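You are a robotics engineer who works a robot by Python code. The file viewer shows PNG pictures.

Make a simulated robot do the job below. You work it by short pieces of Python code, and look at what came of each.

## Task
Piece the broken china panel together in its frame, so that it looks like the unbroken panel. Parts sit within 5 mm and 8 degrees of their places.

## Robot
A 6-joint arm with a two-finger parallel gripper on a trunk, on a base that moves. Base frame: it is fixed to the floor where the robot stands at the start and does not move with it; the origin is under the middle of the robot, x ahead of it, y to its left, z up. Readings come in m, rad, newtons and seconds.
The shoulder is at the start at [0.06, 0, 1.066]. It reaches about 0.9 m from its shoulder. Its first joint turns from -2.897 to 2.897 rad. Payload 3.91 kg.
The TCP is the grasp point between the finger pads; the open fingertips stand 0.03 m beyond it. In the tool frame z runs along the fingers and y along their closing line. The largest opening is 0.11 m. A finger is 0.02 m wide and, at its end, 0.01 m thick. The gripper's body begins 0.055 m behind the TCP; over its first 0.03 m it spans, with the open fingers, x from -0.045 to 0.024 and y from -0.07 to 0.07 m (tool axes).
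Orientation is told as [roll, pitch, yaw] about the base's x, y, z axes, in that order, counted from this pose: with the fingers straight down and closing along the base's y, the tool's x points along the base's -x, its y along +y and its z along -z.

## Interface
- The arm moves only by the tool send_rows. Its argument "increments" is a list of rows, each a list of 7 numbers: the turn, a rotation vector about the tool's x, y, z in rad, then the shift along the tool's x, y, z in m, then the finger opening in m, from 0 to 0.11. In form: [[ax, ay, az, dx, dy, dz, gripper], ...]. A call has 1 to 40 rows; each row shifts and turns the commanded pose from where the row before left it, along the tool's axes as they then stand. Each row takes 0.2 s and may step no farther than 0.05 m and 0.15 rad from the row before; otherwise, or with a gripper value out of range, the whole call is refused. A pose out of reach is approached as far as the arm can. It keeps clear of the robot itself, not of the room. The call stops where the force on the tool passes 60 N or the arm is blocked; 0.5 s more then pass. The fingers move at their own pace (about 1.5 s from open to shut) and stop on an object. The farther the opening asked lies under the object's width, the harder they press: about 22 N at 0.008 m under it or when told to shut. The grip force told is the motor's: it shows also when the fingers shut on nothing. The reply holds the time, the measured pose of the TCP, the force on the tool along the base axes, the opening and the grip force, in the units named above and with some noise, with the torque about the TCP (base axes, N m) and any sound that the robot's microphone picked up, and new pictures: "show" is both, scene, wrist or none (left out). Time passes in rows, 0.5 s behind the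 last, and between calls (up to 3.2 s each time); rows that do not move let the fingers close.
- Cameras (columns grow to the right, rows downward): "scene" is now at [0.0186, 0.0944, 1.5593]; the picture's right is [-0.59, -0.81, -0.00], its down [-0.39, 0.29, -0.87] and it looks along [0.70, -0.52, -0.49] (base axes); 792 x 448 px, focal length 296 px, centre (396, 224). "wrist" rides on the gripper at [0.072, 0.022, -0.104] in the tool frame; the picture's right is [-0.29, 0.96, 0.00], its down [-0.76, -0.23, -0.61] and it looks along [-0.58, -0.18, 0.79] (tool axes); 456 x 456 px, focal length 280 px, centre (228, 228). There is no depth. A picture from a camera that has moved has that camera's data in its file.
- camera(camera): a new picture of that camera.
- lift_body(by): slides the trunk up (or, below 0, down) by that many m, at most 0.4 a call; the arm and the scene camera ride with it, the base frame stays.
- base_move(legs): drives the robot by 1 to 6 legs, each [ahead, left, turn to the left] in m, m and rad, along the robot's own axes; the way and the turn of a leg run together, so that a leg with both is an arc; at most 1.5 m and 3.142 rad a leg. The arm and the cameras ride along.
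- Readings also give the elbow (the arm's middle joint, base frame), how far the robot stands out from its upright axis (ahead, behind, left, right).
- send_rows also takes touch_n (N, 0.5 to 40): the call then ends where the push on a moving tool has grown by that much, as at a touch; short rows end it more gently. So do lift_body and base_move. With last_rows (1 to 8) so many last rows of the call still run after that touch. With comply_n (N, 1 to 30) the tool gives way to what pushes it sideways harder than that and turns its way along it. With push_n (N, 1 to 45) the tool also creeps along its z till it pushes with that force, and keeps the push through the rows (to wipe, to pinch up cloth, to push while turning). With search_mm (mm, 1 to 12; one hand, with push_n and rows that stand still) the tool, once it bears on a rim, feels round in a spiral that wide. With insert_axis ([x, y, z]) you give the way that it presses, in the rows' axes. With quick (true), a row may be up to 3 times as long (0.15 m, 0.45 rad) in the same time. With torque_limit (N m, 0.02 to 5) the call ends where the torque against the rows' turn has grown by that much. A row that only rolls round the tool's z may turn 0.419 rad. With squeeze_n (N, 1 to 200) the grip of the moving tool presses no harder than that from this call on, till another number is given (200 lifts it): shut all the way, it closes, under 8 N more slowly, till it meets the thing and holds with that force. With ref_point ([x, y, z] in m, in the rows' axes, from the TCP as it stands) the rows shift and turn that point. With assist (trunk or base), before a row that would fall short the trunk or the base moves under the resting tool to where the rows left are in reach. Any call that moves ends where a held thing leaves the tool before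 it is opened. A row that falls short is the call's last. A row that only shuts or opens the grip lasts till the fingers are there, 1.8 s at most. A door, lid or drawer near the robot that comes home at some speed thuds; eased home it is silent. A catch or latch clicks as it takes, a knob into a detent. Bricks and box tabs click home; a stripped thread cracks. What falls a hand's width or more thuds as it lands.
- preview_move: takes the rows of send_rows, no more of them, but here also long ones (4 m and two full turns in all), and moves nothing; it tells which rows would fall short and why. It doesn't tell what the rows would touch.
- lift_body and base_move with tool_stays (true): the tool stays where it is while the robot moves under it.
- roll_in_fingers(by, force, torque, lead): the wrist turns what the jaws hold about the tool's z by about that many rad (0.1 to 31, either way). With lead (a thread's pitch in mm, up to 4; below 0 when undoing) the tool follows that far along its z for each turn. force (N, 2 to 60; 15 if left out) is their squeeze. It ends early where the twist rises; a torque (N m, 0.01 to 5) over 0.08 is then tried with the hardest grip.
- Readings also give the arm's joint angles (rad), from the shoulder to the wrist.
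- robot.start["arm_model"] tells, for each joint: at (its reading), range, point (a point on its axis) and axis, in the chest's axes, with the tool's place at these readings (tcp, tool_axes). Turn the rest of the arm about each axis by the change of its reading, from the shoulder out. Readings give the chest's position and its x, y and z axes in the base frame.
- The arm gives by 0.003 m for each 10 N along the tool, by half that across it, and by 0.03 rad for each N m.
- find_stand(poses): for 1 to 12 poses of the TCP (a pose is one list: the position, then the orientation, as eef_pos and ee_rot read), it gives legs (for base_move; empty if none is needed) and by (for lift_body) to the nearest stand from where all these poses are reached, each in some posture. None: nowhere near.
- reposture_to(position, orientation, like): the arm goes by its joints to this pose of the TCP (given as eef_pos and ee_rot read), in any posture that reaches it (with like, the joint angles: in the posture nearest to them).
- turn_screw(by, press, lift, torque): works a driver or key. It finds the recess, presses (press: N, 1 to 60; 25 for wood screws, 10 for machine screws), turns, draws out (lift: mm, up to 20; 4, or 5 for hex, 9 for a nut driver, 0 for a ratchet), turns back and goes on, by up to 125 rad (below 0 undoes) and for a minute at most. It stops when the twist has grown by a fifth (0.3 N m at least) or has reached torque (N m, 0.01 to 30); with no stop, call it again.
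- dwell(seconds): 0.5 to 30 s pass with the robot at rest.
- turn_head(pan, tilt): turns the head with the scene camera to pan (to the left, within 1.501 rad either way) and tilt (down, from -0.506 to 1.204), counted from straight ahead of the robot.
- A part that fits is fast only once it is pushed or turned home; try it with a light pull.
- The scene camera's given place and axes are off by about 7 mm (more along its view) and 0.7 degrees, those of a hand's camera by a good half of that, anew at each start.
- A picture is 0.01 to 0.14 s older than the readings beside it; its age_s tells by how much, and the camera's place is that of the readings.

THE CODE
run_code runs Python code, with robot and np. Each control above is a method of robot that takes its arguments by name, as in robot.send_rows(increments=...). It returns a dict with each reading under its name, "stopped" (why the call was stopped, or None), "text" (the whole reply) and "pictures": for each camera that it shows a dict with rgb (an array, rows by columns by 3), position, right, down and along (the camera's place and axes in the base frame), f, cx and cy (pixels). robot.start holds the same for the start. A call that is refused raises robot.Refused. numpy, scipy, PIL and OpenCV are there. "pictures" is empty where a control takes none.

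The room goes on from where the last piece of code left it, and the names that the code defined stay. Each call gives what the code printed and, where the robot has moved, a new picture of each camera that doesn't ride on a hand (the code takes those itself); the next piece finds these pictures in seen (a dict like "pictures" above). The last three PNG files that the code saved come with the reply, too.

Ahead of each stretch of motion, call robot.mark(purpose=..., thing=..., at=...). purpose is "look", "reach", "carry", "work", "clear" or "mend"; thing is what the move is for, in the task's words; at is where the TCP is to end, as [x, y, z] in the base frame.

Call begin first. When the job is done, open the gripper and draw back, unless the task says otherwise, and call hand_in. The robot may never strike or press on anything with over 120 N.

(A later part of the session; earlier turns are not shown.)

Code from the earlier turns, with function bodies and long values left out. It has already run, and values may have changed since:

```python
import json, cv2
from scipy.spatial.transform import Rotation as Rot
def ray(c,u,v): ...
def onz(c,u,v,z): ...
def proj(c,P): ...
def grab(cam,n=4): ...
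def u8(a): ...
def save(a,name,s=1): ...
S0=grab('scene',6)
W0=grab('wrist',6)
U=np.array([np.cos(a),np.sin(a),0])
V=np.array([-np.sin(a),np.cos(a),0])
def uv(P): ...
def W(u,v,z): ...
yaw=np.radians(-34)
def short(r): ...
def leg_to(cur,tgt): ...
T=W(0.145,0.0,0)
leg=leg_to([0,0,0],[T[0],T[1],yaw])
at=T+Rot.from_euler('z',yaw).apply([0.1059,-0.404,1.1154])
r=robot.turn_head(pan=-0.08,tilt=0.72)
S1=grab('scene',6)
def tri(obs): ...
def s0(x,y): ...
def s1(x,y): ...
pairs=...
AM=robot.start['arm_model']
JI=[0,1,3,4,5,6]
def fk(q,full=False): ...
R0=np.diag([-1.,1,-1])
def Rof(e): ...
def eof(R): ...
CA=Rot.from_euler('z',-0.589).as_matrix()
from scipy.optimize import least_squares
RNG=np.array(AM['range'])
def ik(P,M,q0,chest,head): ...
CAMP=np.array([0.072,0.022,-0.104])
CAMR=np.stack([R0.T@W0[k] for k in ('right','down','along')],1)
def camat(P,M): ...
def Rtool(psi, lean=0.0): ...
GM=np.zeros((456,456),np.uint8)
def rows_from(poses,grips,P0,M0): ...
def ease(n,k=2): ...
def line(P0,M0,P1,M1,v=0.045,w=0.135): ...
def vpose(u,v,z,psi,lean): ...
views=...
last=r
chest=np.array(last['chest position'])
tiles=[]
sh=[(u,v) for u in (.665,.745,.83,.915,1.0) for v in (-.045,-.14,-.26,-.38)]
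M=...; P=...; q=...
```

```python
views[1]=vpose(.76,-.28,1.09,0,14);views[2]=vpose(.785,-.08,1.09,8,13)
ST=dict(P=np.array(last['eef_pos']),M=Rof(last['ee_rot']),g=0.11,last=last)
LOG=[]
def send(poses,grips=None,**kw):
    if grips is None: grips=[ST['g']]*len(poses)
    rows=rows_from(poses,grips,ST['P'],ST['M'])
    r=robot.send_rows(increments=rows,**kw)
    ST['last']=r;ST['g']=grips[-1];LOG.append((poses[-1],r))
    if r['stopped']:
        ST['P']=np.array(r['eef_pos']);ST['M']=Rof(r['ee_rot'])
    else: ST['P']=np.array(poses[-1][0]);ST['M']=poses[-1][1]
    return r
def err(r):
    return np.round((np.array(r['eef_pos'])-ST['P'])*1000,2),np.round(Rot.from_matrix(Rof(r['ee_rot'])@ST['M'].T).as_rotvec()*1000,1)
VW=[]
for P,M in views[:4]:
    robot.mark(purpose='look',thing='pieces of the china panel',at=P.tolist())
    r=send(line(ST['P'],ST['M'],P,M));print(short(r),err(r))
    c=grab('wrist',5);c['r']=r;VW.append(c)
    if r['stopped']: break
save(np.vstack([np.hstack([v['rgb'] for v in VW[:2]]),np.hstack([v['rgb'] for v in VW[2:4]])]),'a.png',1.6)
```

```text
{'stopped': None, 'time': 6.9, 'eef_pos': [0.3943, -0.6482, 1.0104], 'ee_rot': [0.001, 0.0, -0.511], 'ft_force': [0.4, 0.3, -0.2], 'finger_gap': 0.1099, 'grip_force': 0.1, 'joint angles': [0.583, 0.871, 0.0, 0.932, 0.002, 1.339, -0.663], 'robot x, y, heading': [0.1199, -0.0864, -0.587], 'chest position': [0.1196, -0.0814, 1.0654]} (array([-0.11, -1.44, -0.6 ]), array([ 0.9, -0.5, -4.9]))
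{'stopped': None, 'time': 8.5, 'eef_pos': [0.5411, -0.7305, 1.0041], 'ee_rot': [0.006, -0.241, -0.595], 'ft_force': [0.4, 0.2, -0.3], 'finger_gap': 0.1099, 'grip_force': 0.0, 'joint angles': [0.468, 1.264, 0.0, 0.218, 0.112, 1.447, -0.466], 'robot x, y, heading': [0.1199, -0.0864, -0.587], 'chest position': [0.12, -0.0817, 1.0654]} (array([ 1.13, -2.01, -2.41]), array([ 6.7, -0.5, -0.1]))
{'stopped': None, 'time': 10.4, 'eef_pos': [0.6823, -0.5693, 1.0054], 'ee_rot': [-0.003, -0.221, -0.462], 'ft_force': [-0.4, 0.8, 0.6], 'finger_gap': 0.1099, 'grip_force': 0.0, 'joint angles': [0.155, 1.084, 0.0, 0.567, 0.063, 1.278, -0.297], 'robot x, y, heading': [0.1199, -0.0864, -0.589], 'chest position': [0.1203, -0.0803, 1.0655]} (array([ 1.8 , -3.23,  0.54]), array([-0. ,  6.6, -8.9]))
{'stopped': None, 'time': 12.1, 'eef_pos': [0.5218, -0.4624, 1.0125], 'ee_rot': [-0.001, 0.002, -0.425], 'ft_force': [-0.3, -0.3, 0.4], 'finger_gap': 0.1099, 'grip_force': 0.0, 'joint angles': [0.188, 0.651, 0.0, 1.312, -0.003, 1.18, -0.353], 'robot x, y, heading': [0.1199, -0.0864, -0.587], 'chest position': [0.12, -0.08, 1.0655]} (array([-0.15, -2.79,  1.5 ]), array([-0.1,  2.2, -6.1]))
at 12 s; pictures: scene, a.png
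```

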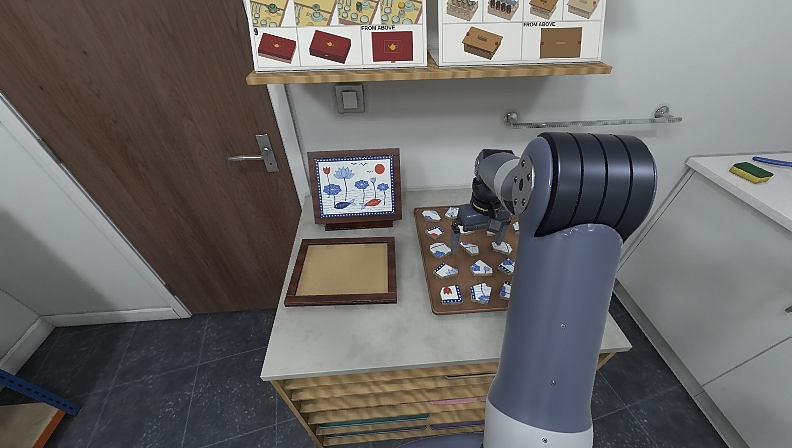

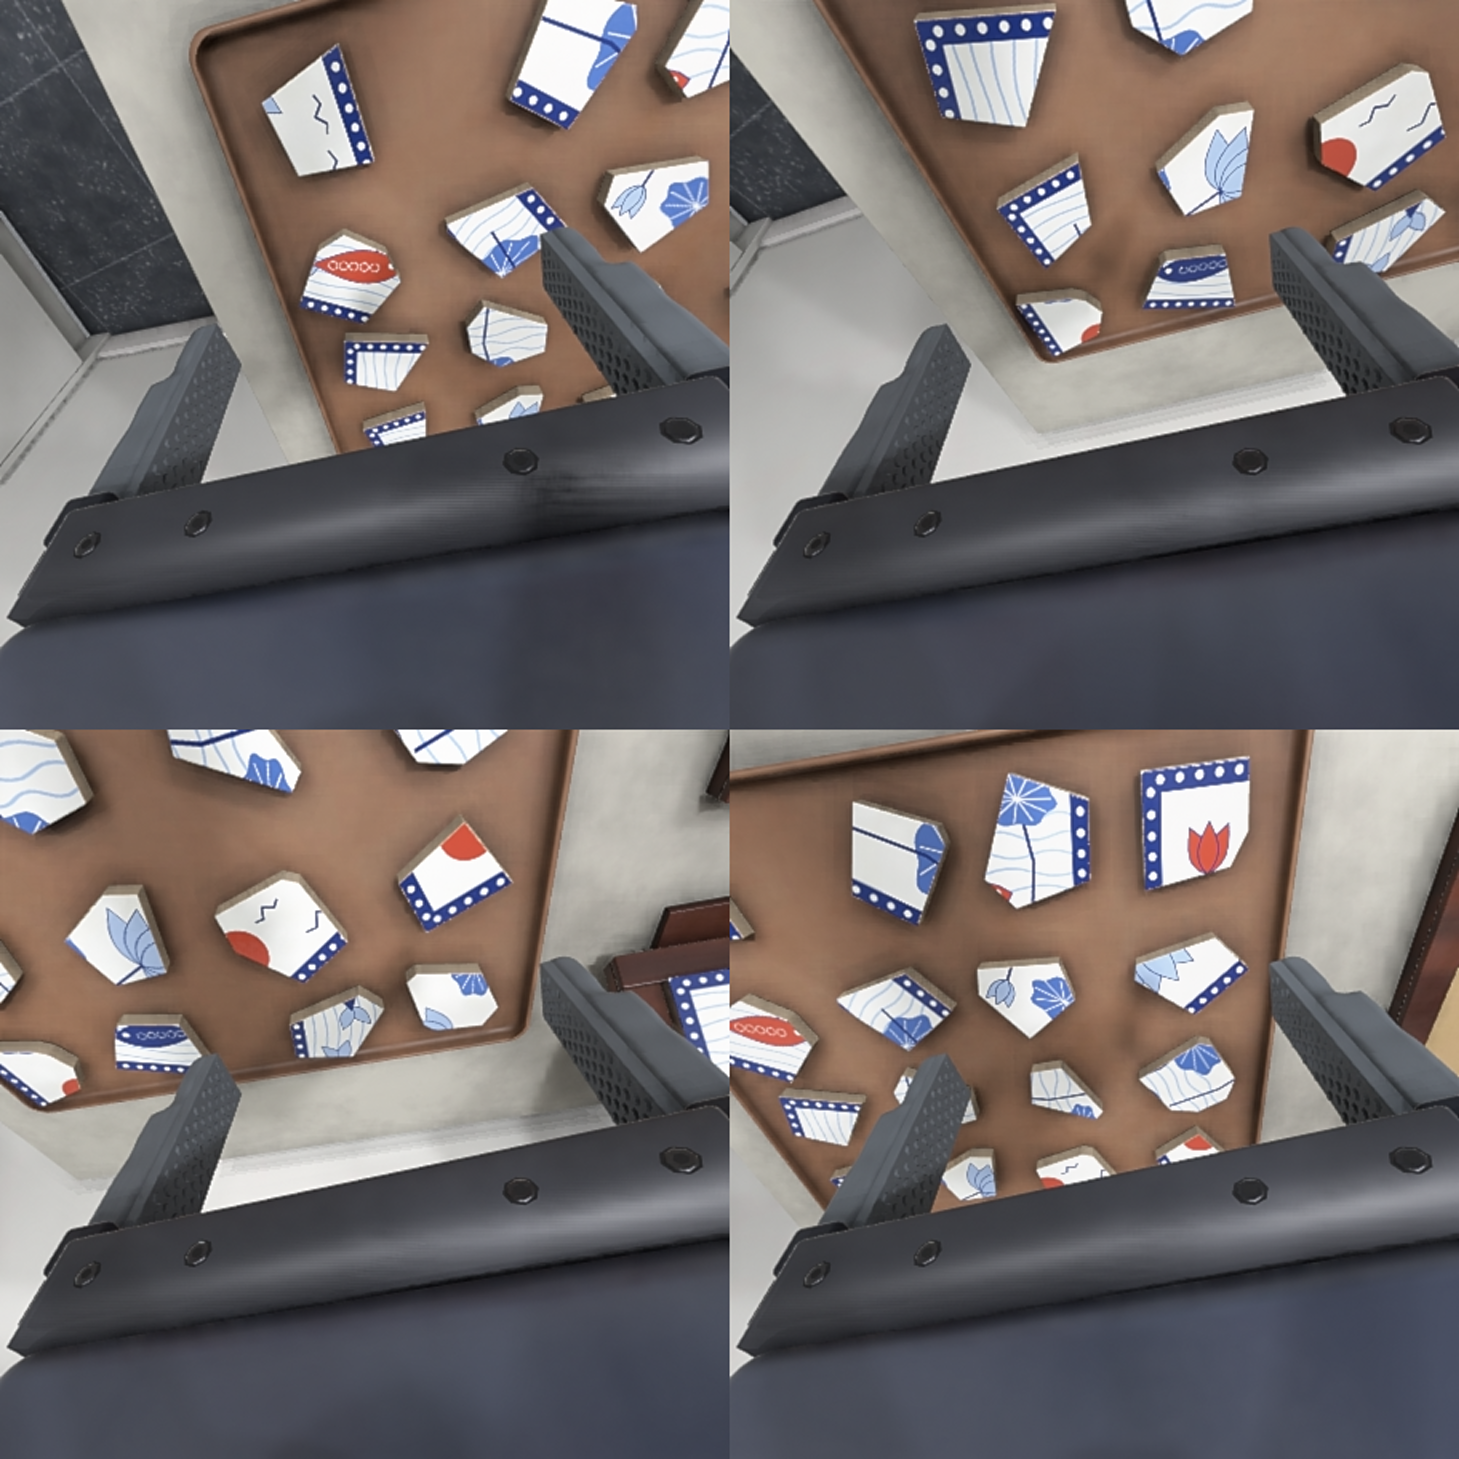

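```python
refc=[W(1.07,.345,1.05),W(1.07,.083,1.05),W(.993,.084,.865),W(.993,.347,.865)]
best=[]
for u in (.72,.74,.76,.78):
  for z in (1.04,1.07,1.10,1.13):
    for v in (.18,.21,.24,.27):
      for psi in (0,8,16,24):
        for lean in (34,38,42,46,50,54):
          P,M=vpose(u,v,z,psi,lean);c=camat(P,M)
          e=np.concatenate([np.linspace(refc[i],refc[(i+1)%4],15) for i in range(4)]);px=proj(c,e)
          if px.min()<14 or px.max()>440: continue
          if cv2.dilate(GM,np.ones((17,17),np.uint8))[px[:,1].astype(int),px[:,0].astype(int)].any(): continue
          best.append((cv2.contourArea(proj(c,refc).astype(np.float32)),u,v,z,psi,lean))
best.sort(reverse=True);print(best[:8])
for b in best[:3]:
    P,M=vpose(*b[1:]);q,e,pts=ik(P,M,ST['last']['joint angles'],chest,-0.589);print(uv(P),q,e,uv(pts[4]),proj(camat(P,M),refc))
```

```text
[]
at 12 s; pictures: none, as the robot has not moved
```

```python
GMd=cv2.dilate(GM,np.ones((11,11),np.uint8))
e=np.concatenate([np.linspace(refc[i],refc[(i+1)%4],15) for i in range(4)])
best=[]
for u in (.66,.68,.70,.72,.74,.76):
  for z in (1.04,1.07,1.10,1.13,1.16):
    for v in (.15,.18,.21,.24,.27):
      for psi in (0,8,16,24,32):
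        for lean in (32,36,40,44,48,52):
          P,M=vpose(u,v,z,psi,lean);c=camat(P,M)
          px=proj(c,e)
          if px.min()<10 or px.max()>445: continue
          if GMd[px[:,1].astype(int),px[:,0].astype(int)].any(): continue
          best.append((cv2.contourArea(proj(c,refc).astype(np.float32)),u,v,z,psi,lean))
best.sort(reverse=True);print(best[:12])
for b in best[:4]:
    P,M=vpose(*b[1:]);q,e_,pts=ik(P,M,ST['last']['joint angles'],chest,-0.589);print(uv(P),q,e_,uv(pts[4]),proj(camat(P,M),refc))
```

```text
[]
at 12 s; pictures: none, as the robot has not moved
```

```python
best=[]
for u in (.62,.66,.68,.70,.72,.74,.76):
  for z in (1.04,1.07,1.10,1.13,1.16):
    for v in (.15,.18,.21,.24,.27):
      for psi in (-8,0,8,16,24,32):
        for lean in (28,32,36,40,44,48,52,56,60):
          P,M=vpose(u,v,z,psi,lean);c=camat(P,M)
          px=proj(c,e)
          if px.min()<6 or px.max()>449: continue
          h=GM[px[:,1].astype(int),px[:,0].astype(int)].sum()
          best.append((cv2.contourArea(proj(c,refc).astype(np.float32)),u,v,z,psi,lean,int(h)))
for hm in (0,2,4): print(sorted([b for b in best if b[-1]<=hm],reverse=True)[:5])
```

```text
[(38535.80274114596, 0.7, 0.18, 1.16, 24, 48, 0), (37485.389527340085, 0.68, 0.18, 1.13, 24, 52, 0), (36219.09542430105, 0.7, 0.15, 1.16, 24, 48, 0), (35243.50458779016, 0.68, 0.15, 1.13, 24, 52, 0), (34713.4196841093, 0.68, 0.15, 1.16, 32, 48, 0)]
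[(51622.65317802739, 0.76, 0.18, 1.13, 24, 44, 2), (45746.30681762241, 0.76, 0.18, 1.16, 24, 40, 2), (45121.87347804351, 0.74, 0.18, 1.13, 24, 44, 2), (44861.72366543547, 0.74, 0.15, 1.13, 32, 44, 2), (43504.033954954255, 0.72, 0.18, 1.13, 24, 48, 2)]
[(52942.46641344361, 0.76, 0.15, 1.1, 24, 48, 3), (52425.714394470284, 0.76, 0.18, 1.1, 24, 44, 4), (51622.65317802739, 0.76, 0.18, 1.13, 24, 44, 2), (50298.43501076501, 0.76, 0.24, 1.1, 16, 40, 4), (49817.17909616063, 0.76, 0.21, 1.1, 24, 36, 4)]
at 12 s; pictures: none, as the robot has not moved
```

```python
views[4]=vpose(.76,.18,1.13,24,44);views[5]=vpose(.66,.25,1.165,12,0)
for (P,M),th in zip(views[4:],('unbroken panel','frame')):
    q,e_,pts=ik(P,M,ST['last']['joint angles'],chest,-0.589);print(uv(P),q,e_,uv(pts[4]))
    assert e_<1e-3 and pts[4][2]<1.28
    robot.mark(purpose='look',thing=th,at=P.tolist())
    r=send(line(ST['P'],ST['M'],P,M));print(short(r),err(r))
    c=grab('wrist',6);c['r']=r;VW.append(c)
    if r['stopped']: break
save(np.hstack([v['rgb'] for v in VW[4:6]]),'a.png',1.8)
for c in VW:
    r=c['r'];M=Rof(r['ee_rot']);C=np.stack([c['right'],c['down'],c['along']],1)
    print(M.T@(c['position']-r['eef_pos']),Rot.from_matrix(M.T@C@CAMR.T).as_rotvec()*1000,c['sd'])
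```

```text
[0.8823 0.2104 1.1052] [-0.2678  0.8122  0.      0.9278  0.17    0.6457 -0.2419] 2.116920732325702e-06 [0.7521 0.1525 1.2526]
{'stopped': None, 'time': 15.3, 'eef_pos': [0.8495, -0.3227, 1.1059], 'ee_rot': [0.003, -0.764, -0.184], 'ft_force': [-0.3, -0.6, 0.3], 'finger_gap': 0.1099, 'grip_force': 0.0, 'joint angles': [-0.265, 0.812, 0.0, 0.922, 0.166, 0.656, -0.236], 'robot x, y, heading': [0.1199, -0.0864, -0.587], 'chest position': [0.1206, -0.0801, 1.0666]} (array([ 0.44, -3.74,  0.7 ]), array([ 2.8,  3.5, -7.4]))
[0.735  0.2435 1.061 ] [-0.4263  0.8499  0.      0.8209  0.0004  1.4705  0.2211] 1.585190357446329e-08 [0.735  0.2435 1.266 ]
{'stopped': None, 'time': 17.3, 'eef_pos': [0.7484, -0.2121, 1.0618], 'ee_rot': [-0.003, 0.002, -0.385], 'ft_force': [0.6, -0.3, 1.1], 'finger_gap': 0.1099, 'grip_force': 0.1, 'joint angles': [-0.424, 0.848, 0.0, 0.819, -0.003, 1.475, 0.22], 'robot x, y, heading': [0.1199, -0.0864, -0.587], 'chest position': [0.1206, -0.0799, 1.0666]} (array([ 2.92, -2.92,  0.8 ]), array([-2.,  3., -1.]))
[ 0.0722  0.0206 -0.1049] [0.8794 0.1315 1.2111] [0. 0. 0.]
[ 0.0717  0.0234 -0.1052] [1.9842 1.2121 1.706 ] [0. 0. 0.]
[ 0.0746  0.0218 -0.1032] [-0.891  -1.3662 -0.5209] [0. 0. 0.]
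[ 0.0712  0.0224 -0.1034] [ 0.2285 -0.9174  1.4205] [0. 0. 0.]
[ 0.0729  0.0233 -0.1034] [-1.2171  1.7538  0.1477] [0. 0. 0.]
[ 0.0735  0.0221 -0.1026] [-0.3883 -1.9477  1.8388] [0. 0. 0.]
at 17 s; pictures: scene, a.png
```

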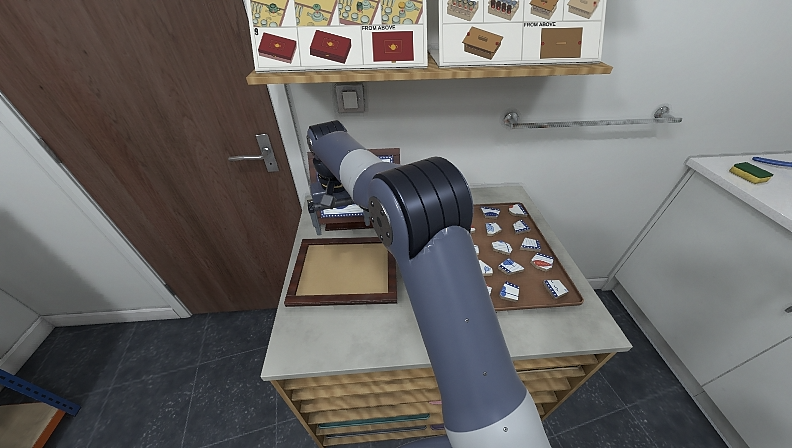

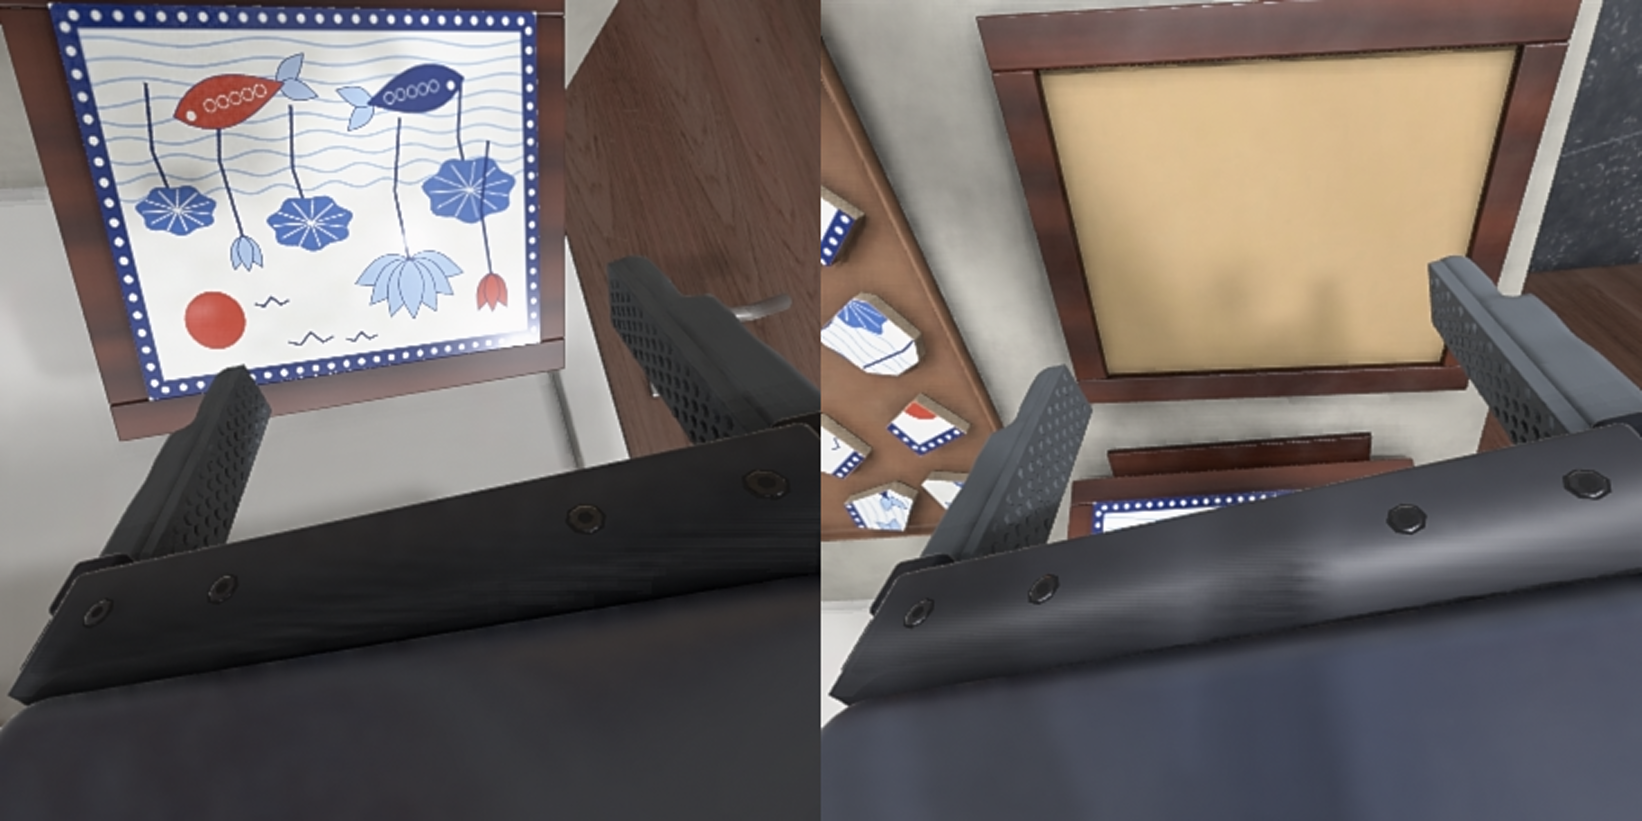

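```python
def ortho(c,u0,u1,v0,v1,z,res=0.0005,mask=None,img=None):
    us=np.arange(u1,u0,-res);vs=np.arange(v1,v0,-res)
    P=us[:,None,None]*U+vs[None,:,None]*V+np.array([0,0,z])
    px=proj(c,P).astype(np.float32)-0.5
    im=cv2.remap((c['rgb'] if img is None else img).astype(np.float32),px[...,0],px[...,1],cv2.INTER_CUBIC)
    h,w=c['rgb'].shape[:2]
    ok=(px[...,0]>0)&(px[...,0]<w-1)&(px[...,1]>0)&(px[...,1]<h-1)&((P-c['position'])@c['along']>0)
    if mask is not None: ok&=cv2.remap(mask,px[...,0],px[...,1],cv2.INTER_NEAREST)==0
    return im*ok[...,None],ok
os_=[ortho(c,.6,1.06,-.45,.02,.847,0.0006,GM) for c in VW[:4]]
save(np.vstack([np.hstack([o[0] for o in os_[:2]]),np.hstack([o[0] for o in os_[2:4]])]),'a.png')
save(sum(o[0] for o in os_)/np.maximum(1,sum(o[1]*1.0 for o in os_))[...,None],'b.png',1.6)
```

```text
at 17 s; pictures: a.png, b.png
```

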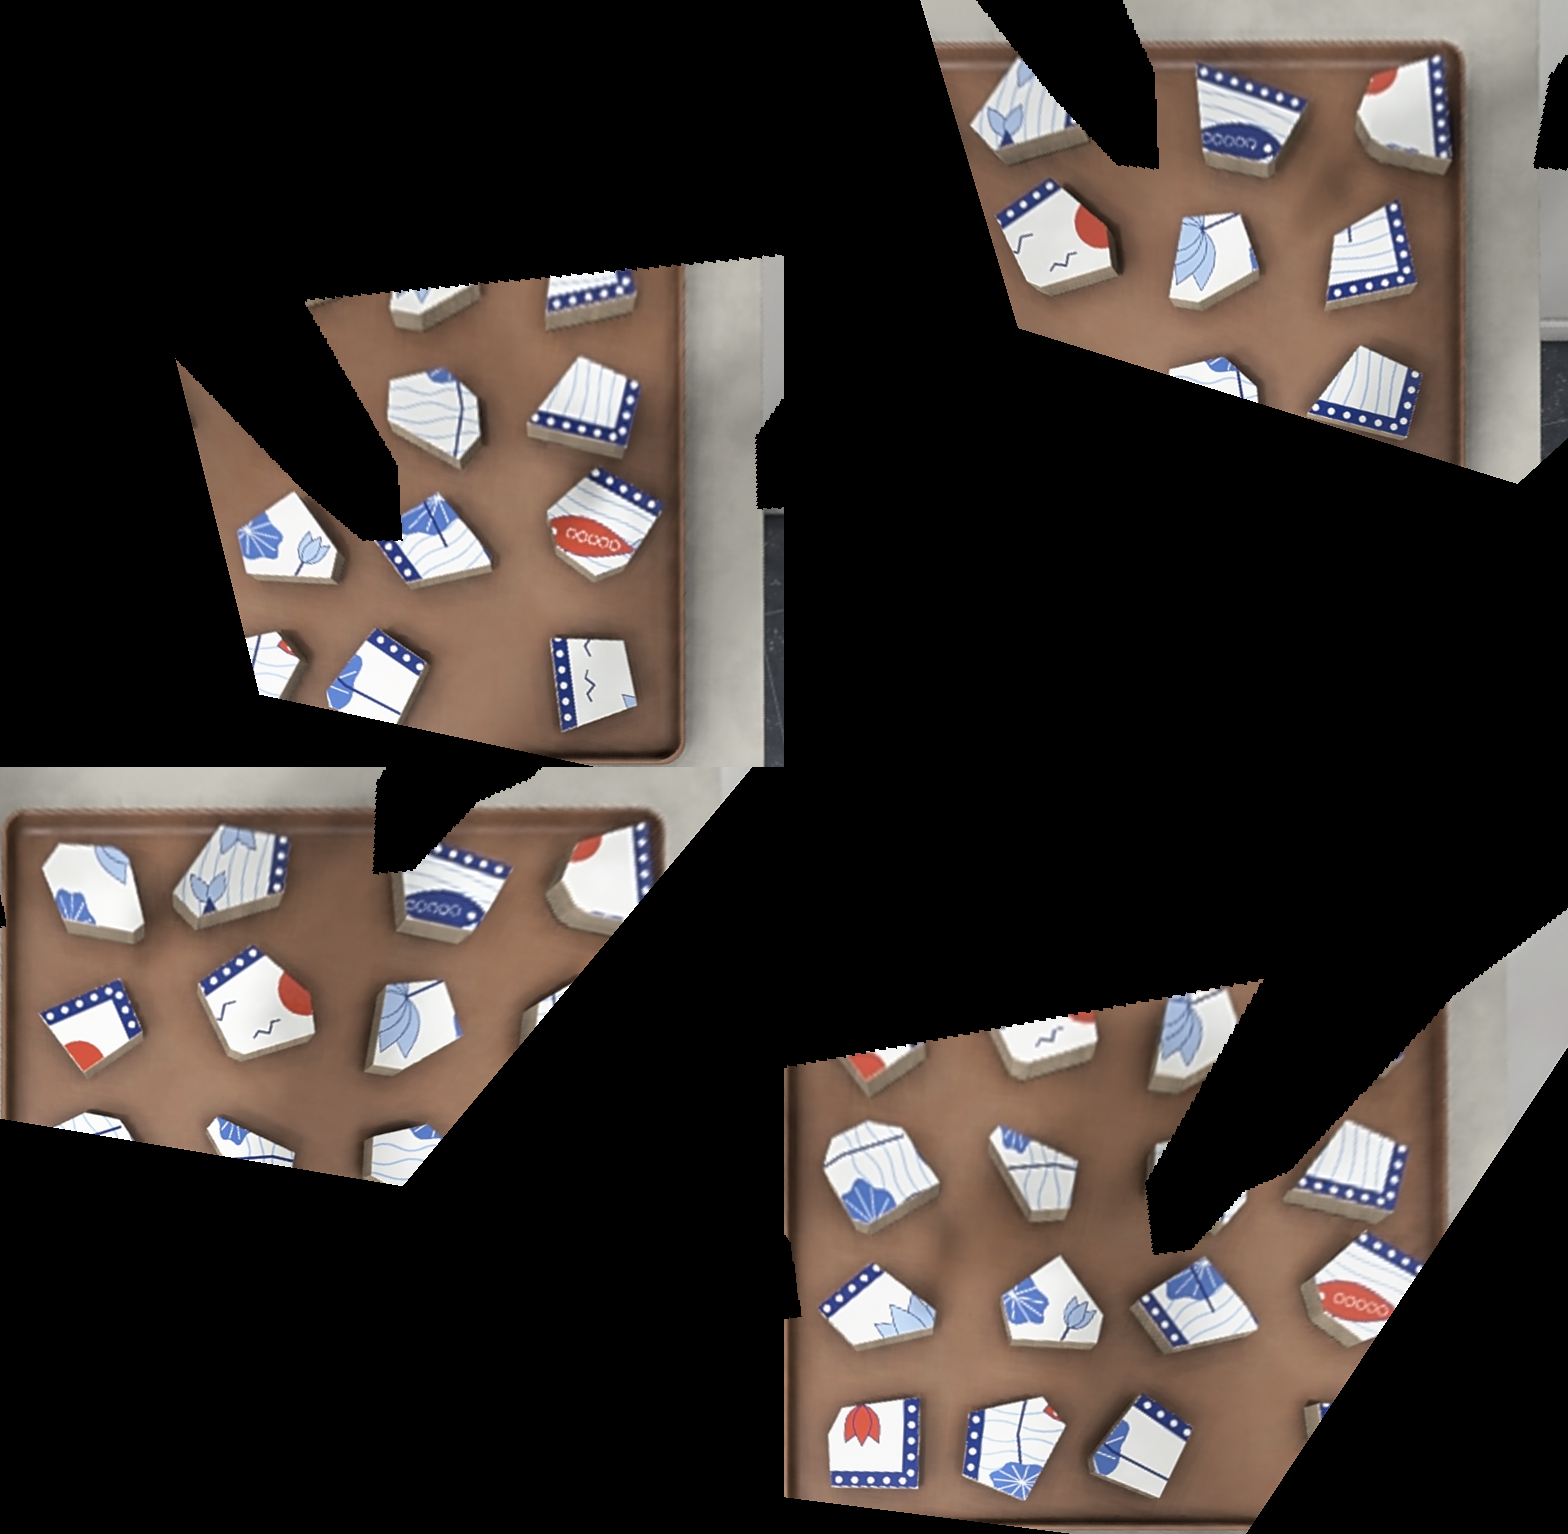

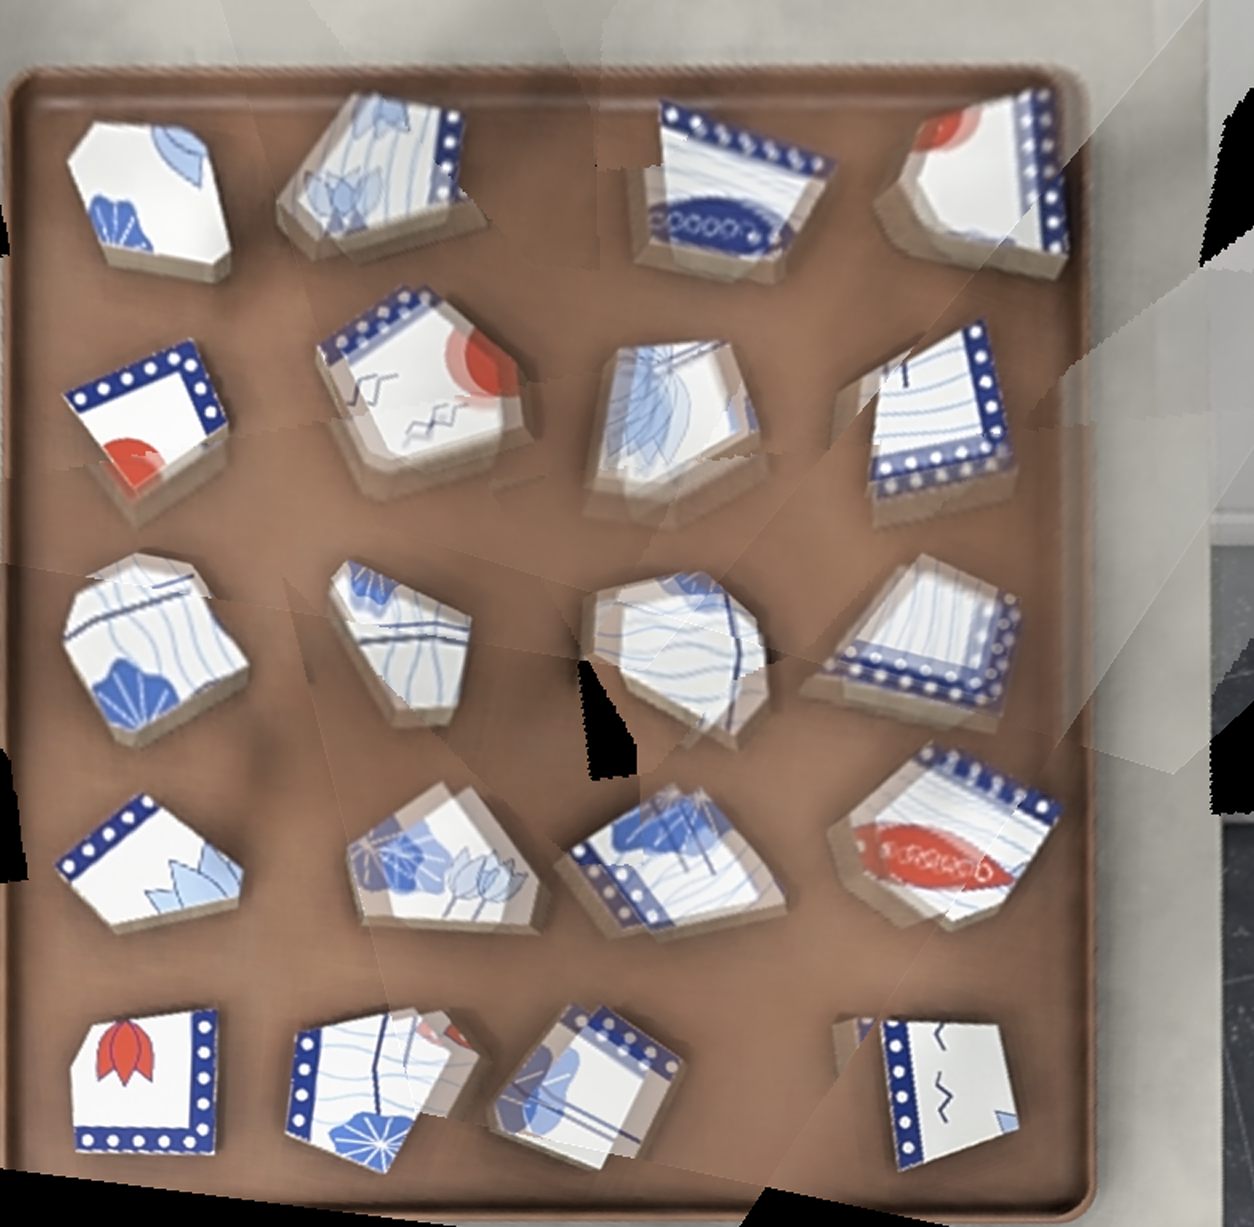

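```python
from scipy import ndimage as ndi
def topmask(im):
    r_,g_,b_=[im[...,i] for i in range(3)]
    m=((b_-r_)>3)&(b_>50)|((im.min(2)>140)&((r_-b_)<0.09*r_))|((r_-g_>75)&(r_>1.7*g_))
    m=ndi.binary_closing(m,iterations=3);m=ndi.binary_fill_holes(m);return ndi.binary_opening(m,iterations=2)
RES=0.0005;BOX=(.58,1.08,-.46,.04)
def o2w(x,y,z,box=BOX,res=RES): return W(box[1]-y*res,box[3]-x*res,z)
Z=0.833
OS=[ortho(c,*BOX,Z,RES,GM) for c in VW[:4]+[VW[5]]];CS=VW[:4]+[VW[5]]
TM=[topmask(o[0])&o[1] for o in OS]
matches=[]
G=[cv2.GaussianBlur(o[0][...,0]*0.7+o[0][...,1]*.3,(0,0),1.5) for o in OS]
for i in range(5):
  for j in range(i+1,5):
    both=ndi.binary_erosion(TM[i]&TM[j],iterations=4)
    lab,n=ndi.label(both)
    for k in range(1,n+1):
        m=lab==k
        if m.sum()<1200: continue
        ys,xs=np.nonzero(m);a=G[i][m];a=a-a.mean()
        if a.std()<12: continue
        def f(d):
            b=ndi.map_coordinates(G[j],[ys+d[1],xs+d[0]],order=1);b=b-b.mean();return b/np.linalg.norm(b)-a/np.linalg.norm(a)
        d0=min(([dx,dy] for dx in range(-8,9,2) for dy in range(-8,9,2)),key=lambda d:(f(d)**2).sum())
        s=least_squares(f,np.array(d0,float)+.01,diff_step=None,x_scale=1,jac='3-point')
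        gy,gx=np.gradient(G[i]);w=(gx[m]**2+gy[m]**2);x0=(xs*w).sum()/w.sum();y0=(ys*w).sum()/w.sum()
        ncc=1-s.cost
        if ncc>0.93 and x0>30 and y0>30 and x0<940:
            matches.append((i,j,proj(CS[i],o2w(x0,y0,Z)),proj(CS[j],o2w(x0+s.x[0],y0+s.x[1],Z))))
            print(i,j,uv(o2w(x0,y0,Z))[:2],s.x*0.5,round(ncc,3),m.sum())
save(np.hstack([o[0]*(0.4+0.6*t[...,None]) for o,t in zip(OS[2:4],TM[2:4])]),'a.png',0.8)
```

```text
0 1 [ 0.8993 -0.3364] [-0.5606 -0.125 ] 0.986 3082
0 1 [ 0.8199 -0.3386] [-0.5947  0.9291] 0.982 8272
0 1 [ 0.8376 -0.2463] [-1.6798  0.2462] 0.991 2234
0 3 [ 0.8204 -0.3396] [ 1.2003 -1.4532] 0.992 8178
0 3 [ 0.7648 -0.3499] [ 1.4793 -1.1838] 0.95 9309
0 3 [ 0.7385 -0.1403] [ 0.034  -1.2527] 0.966 7669
0 3 [ 0.7389 -0.2284] [ 0.7162 -1.1836] 0.989 7441
0 3 [ 0.6593 -0.2043] [ 0.7781 -0.8912] 0.997 7825
0 3 [ 0.6723 -0.1285] [ 0.0121 -0.9148] 0.987 2776
1 2 [ 1.0005 -0.1131] [3.2179 1.5922] 0.99 6112
1 2 [ 1.003  -0.2645] [3.6894 1.4763] 0.991 8128
1 2 [ 0.9367 -0.1265] [3.3746 1.4973] 0.952 10319
1 2 [ 0.9207 -0.2357] [4.0073 1.4964] 0.976 6766
1 3 [ 0.9238 -0.2319] [ 1.7968 -1.3   ] 0.946 6756
1 3 [ 0.8202 -0.3378] [ 1.776  -2.4021] 0.976 8070
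1 4 [ 1.0002 -0.114 ] [6.5098 0.706 ] 0.979 5620
2 3 [ 0.9229 -0.236 ] [-1.9492 -2.6974] 0.95 6243
2 3 [ 0.8347 -0.1335] [-1.1058 -3.3158] 0.976 2540
2 4 [ 1.0097 -0.1348] [ 3.2193 -0.7132] 0.969 9234
2 4 [ 0.9214 -0.0374] [ 3.8972 -1.114 ] 0.99 5986
3 4 [ 0.8285 -0.0314] [4.6897 1.2154] 0.952 9481
at 17 s; pictures: a.png
```

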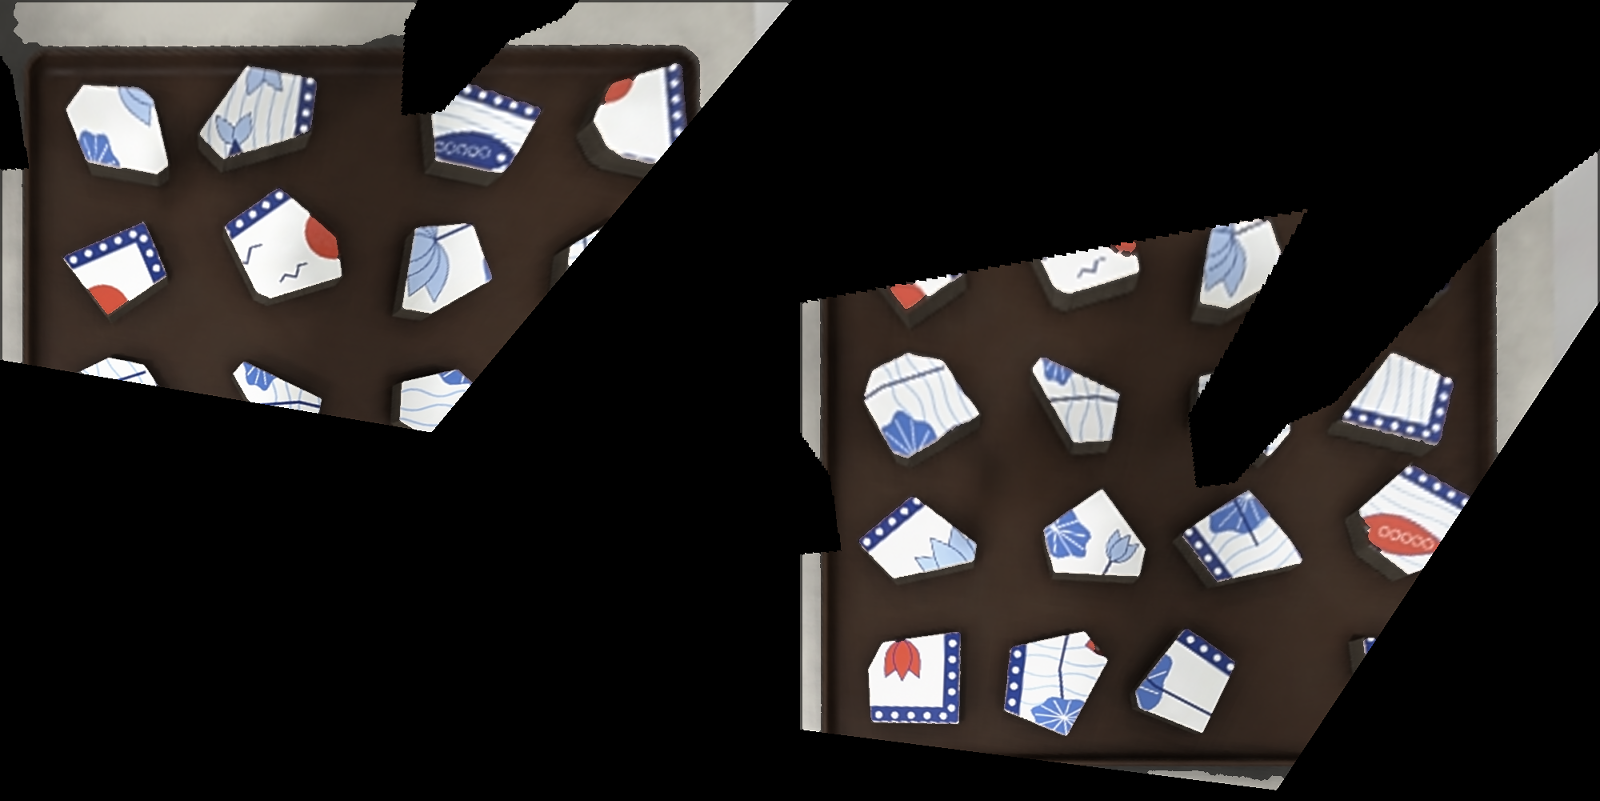

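```python
def cmat(c): return np.stack([c['right'],c['down'],c['along']],1)
def mk(pos,C,f=280.4,rgb=None): return dict(position=pos,right=C[:,0],down=C[:,1],along=C[:,2],f=f,cx=228.,cy=228.,rgb=rgb)
def orth(C):
    a,_,b=np.linalg.svd(C);return a@b
CAMR=orth(CAMR)
def base_cam(c,hyp):
    if hyp==1: return c['position'],orth(cmat(c))
    r=c['r']
    if hyp==2: M=Rof(r['ee_rot']);P=np.array(r['eef_pos'])
    if hyp==3:
        p,m=fk(r['joint angles']);CA=orth(np.array(r['chest axes']).T);P=CA@p+r['chest position'];M=orth(CA@m)
    return P+M@CAMP,M@CAMR
def corr(c,x,hyp=1,dv=None):
    p,C=base_cam(c,hyp)
    p=p+C@x[3:6]*1e-3;C=C@Rot.from_rotvec(x[:3]*1e-3).as_matrix()
    if dv is not None: p=p+dv[3:]*1e-3;C=Rot.from_rotvec(dv[:3]*1e-3).as_matrix()@C
    return mk(p,C,280.4,c['rgb'])
for hyp in (1,2,3):
  for pv in (0,1):
    def res(x):
        cs=[corr(c,x[1:7],hyp,x[7+6*i:13+6*i] if pv else None) for i,c in enumerate(CS)];z=Z+x[0]*1e-3
        e=[(onz(cs[i],*a,z)-onz(cs[j],*b,z))[:2]*1000/0.15 for i,j,a,b in matches]
        return np.r_[np.ravel(e),x[1:4]/7,x[4:7]/4,x[7:]/1.]
    s=least_squares(res,np.zeros(37 if pv else 7));n=len(matches)*2
    print(hyp,pv,s.x[:7],'rms mm',np.sqrt(np.mean(s.fun[:n]**2))*.15,s.cost)
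    if pv: print(s.x[7:].reshape(-1,6).round(2))
    print(np.sqrt(np.diag(np.linalg.inv(s.jac.T@s.jac)))[:7])
```

```text
1 0 [ 1.1994  2.1132  4.8779  0.8414 -3.4657 -9.5651 -5.5334] rms mm 0.9898371703105386 918.9459842159168
[0.4366 0.5541 0.3676 0.1852 0.5802 0.5127 0.4379]
1 1 [ 2.7899 -3.2729  3.9112  2.0755 -0.8668 -3.6452 -1.2867] rms mm 0.04553721495740969 5.045091785092247
[[ 0.64 -0.45 -0.22  0.67  0.69  0.35]
 [ 0.15  0.47  0.26 -0.31 -0.16 -0.62]
 [-0.15 -0.45  0.16  0.51 -0.38 -0.25]
 [-0.32  0.33 -0.14 -0.81 -0.24  0.  ]
 [-0.36 -0.06 -0.05 -0.06  0.1   0.52]]
[3.2881 1.0959 1.6418 1.7913 3.6387 2.7892 3.1128]
2 0 [ 8.1656 -6.1599  4.6937  6.4176  1.3067 -3.3898 -7.342 ] rms mm 0.36594502336334106 128.11726563721479
[0.4335 0.5487 0.3681 0.1844 0.5907 0.5145 0.4361]
2 1 [ 6.1509 -3.1177  1.752   5.1313 -0.8599 -1.3776 -3.3571] rms mm 0.06867733316067919 8.690951546167362
[[ 0.33 -0.21 -0.01 -0.19 -0.15  1.12]
 [ 0.07  0.76 -0.16  0.4   0.4   0.22]
 [ 0.17 -0.3   1.08 -0.73 -0.18 -1.02]
 [-0.46 -0.21 -0.26  0.48 -0.41 -0.41]
 [-0.16 -0.11 -0.71  0.04  0.34  0.09]]
[3.2801 1.0966 1.6407 1.7934 3.6445 2.7837 3.1121]
3 0 [  1.8259  -1.161    6.7179   6.0211 -10.1811  -6.1223  -3.0996] rms mm 0.3981163672927447 153.48519021438076
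[0.4371 0.5538 0.3655 0.1855 0.5804 0.5103 0.44  ]
3 1 [ 3.8302 -3.67    4.7737  3.3338 -1.2393 -1.7537 -1.2842] rms mm 0.051982641328753285 5.119147792944008
[[-0.01  0.13  0.5  -0.06 -0.02  0.44]
 [ 0.16  0.49  0.22 -0.01  0.57  0.26]
 [-0.24 -0.49 -0.19  0.36 -0.15 -0.64]
 [-0.24 -0.43 -0.76 -0.38 -0.57  0.27]
 [ 0.43  0.17  0.21  0.09  0.18 -0.33]]
[3.2847 1.0953 1.6379 1.791  3.6383 2.7911 3.1174]
at 17 s; pictures: none, as the robot has not moved
```

```python
def samp(im,xy):  # xy in continuous pixel coords (centre of pixel = .5)
    xy=np.asarray(xy,np.float32).reshape(-1,2)-0.5
    if im.ndim==2: return ndi.map_coordinates(im,[xy[:,1],xy[:,0]],order=3,mode='nearest')
    return np.stack([ndi.map_coordinates(im[...,k],[xy[:,1],xy[:,0]],order=3,mode='nearest') for k in range(im.shape[2])],-1)
def edgefit(g,a,b,half=3,sign=1,t0=.06,t1=.94,n=60,mask=None):
    a=np.array(a,float);b=np.array(b,float)
    for it in range(2):
        d=(b-a)/np.linalg.norm(b-a);nn=np.array([-d[1],d[0]]);ts=np.linspace(t0,t1,n);s=np.arange(-half,half+.01,.1)
        pts=a+ts[:,None,None]*(b-a)+s[None,:,None]*nn
        pr=samp(g,pts).reshape(n,-1);gr=sign*np.gradient(pr,axis=1);k=gr.argmax(1);off=s[k]
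        ok=(k>0)&(k<len(s)-1)
        if mask is not None:
            pp=np.clip(pts[:,len(s)//2].astype(int),0,455);ok&=mask[pp[:,1],pp[:,0]]==0
        f=least_squares(lambda x:(x[0]+(x[1]-x[0])*ts-off)[ok],[0,0],loss='cauchy',f_scale=.25)
        a=a+nn*f.x[0];b=b+nn*f.x[1]
    return a,b,np.median(np.abs(f.fun))
def isect(l1,l2):
    a,b=l1[:2];c,d=l2[:2];t=np.linalg.solve(np.c_[b-a,c-d],c-a);return a+t[0]*(b-a)
RV=VW[4];g=RV['rgb'][...,0]
inner=np.array([(527,329),(159,378),(79,30),(521,33)])/1.8  # TL,TR,BR,BL
L=[edgefit(g,inner[i],inner[(i+1)%4],2.5,1,mask=GMd) for i in range(4)];print([l[2] for l in L])
ic=np.array([isect(L[i-1],L[i]) for i in range(4)]);print(ic*1.8)
K=np.array([[280.4,0,228],[0,280.4,228],[0,0,1]])
def res(x):
    P=np.array([(0,0,0),(0.24,0,0),(0.24,x[6],0),(0,x[6],0)]);q=Rot.from_rotvec(x[:3]).apply(P)+x[3:6]
    return (q[:,:2]/q[:,2:]*280.4+228-ic).ravel()
s=least_squares(res,[0,0,3.1,.1,0,.3,.19]);print(s.x,s.fun,s.x[6]/.24)
ASP=s.x[6]/.24
Hr=cv2.getPerspectiveTransform(np.float32([(0,0),(240,0),(240,240*ASP),(0,240*ASP)]),np.float32(ic))
xs,ys=np.meshgrid(np.arange(-20,260,.25),np.arange(-20,240*ASP+20,.25))
px=cv2.perspectiveTransform(np.dstack([xs,ys]).astype(np.float32),Hr)-.5
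save(cv2.remap(RV['rgb'],px[...,0],px[...,1],cv2.INTER_CUBIC),'a.png')
save(VW[5]['rgb'][:260],'b.png',3.4)
```

```text
[np.float64(0.18782569342005953), np.float64(0.09672910026966462), np.float64(0.09630007876921351), np.float64(0.09845559811161098)]
[[527.2654 329.6901]
 [164.0261 381.0765]
 [ 77.1897  28.3264]
 [520.8649  31.8338]]
[-0.3826 -0.4381  2.954   0.0827 -0.0571  0.3572  0.1794] [ 0.004   0.0051  0.005  -0.0057 -0.0046 -0.0004 -0.0028  0.002 ] 0.7476107216955987
at 17 s; pictures: a.png, b.png
```

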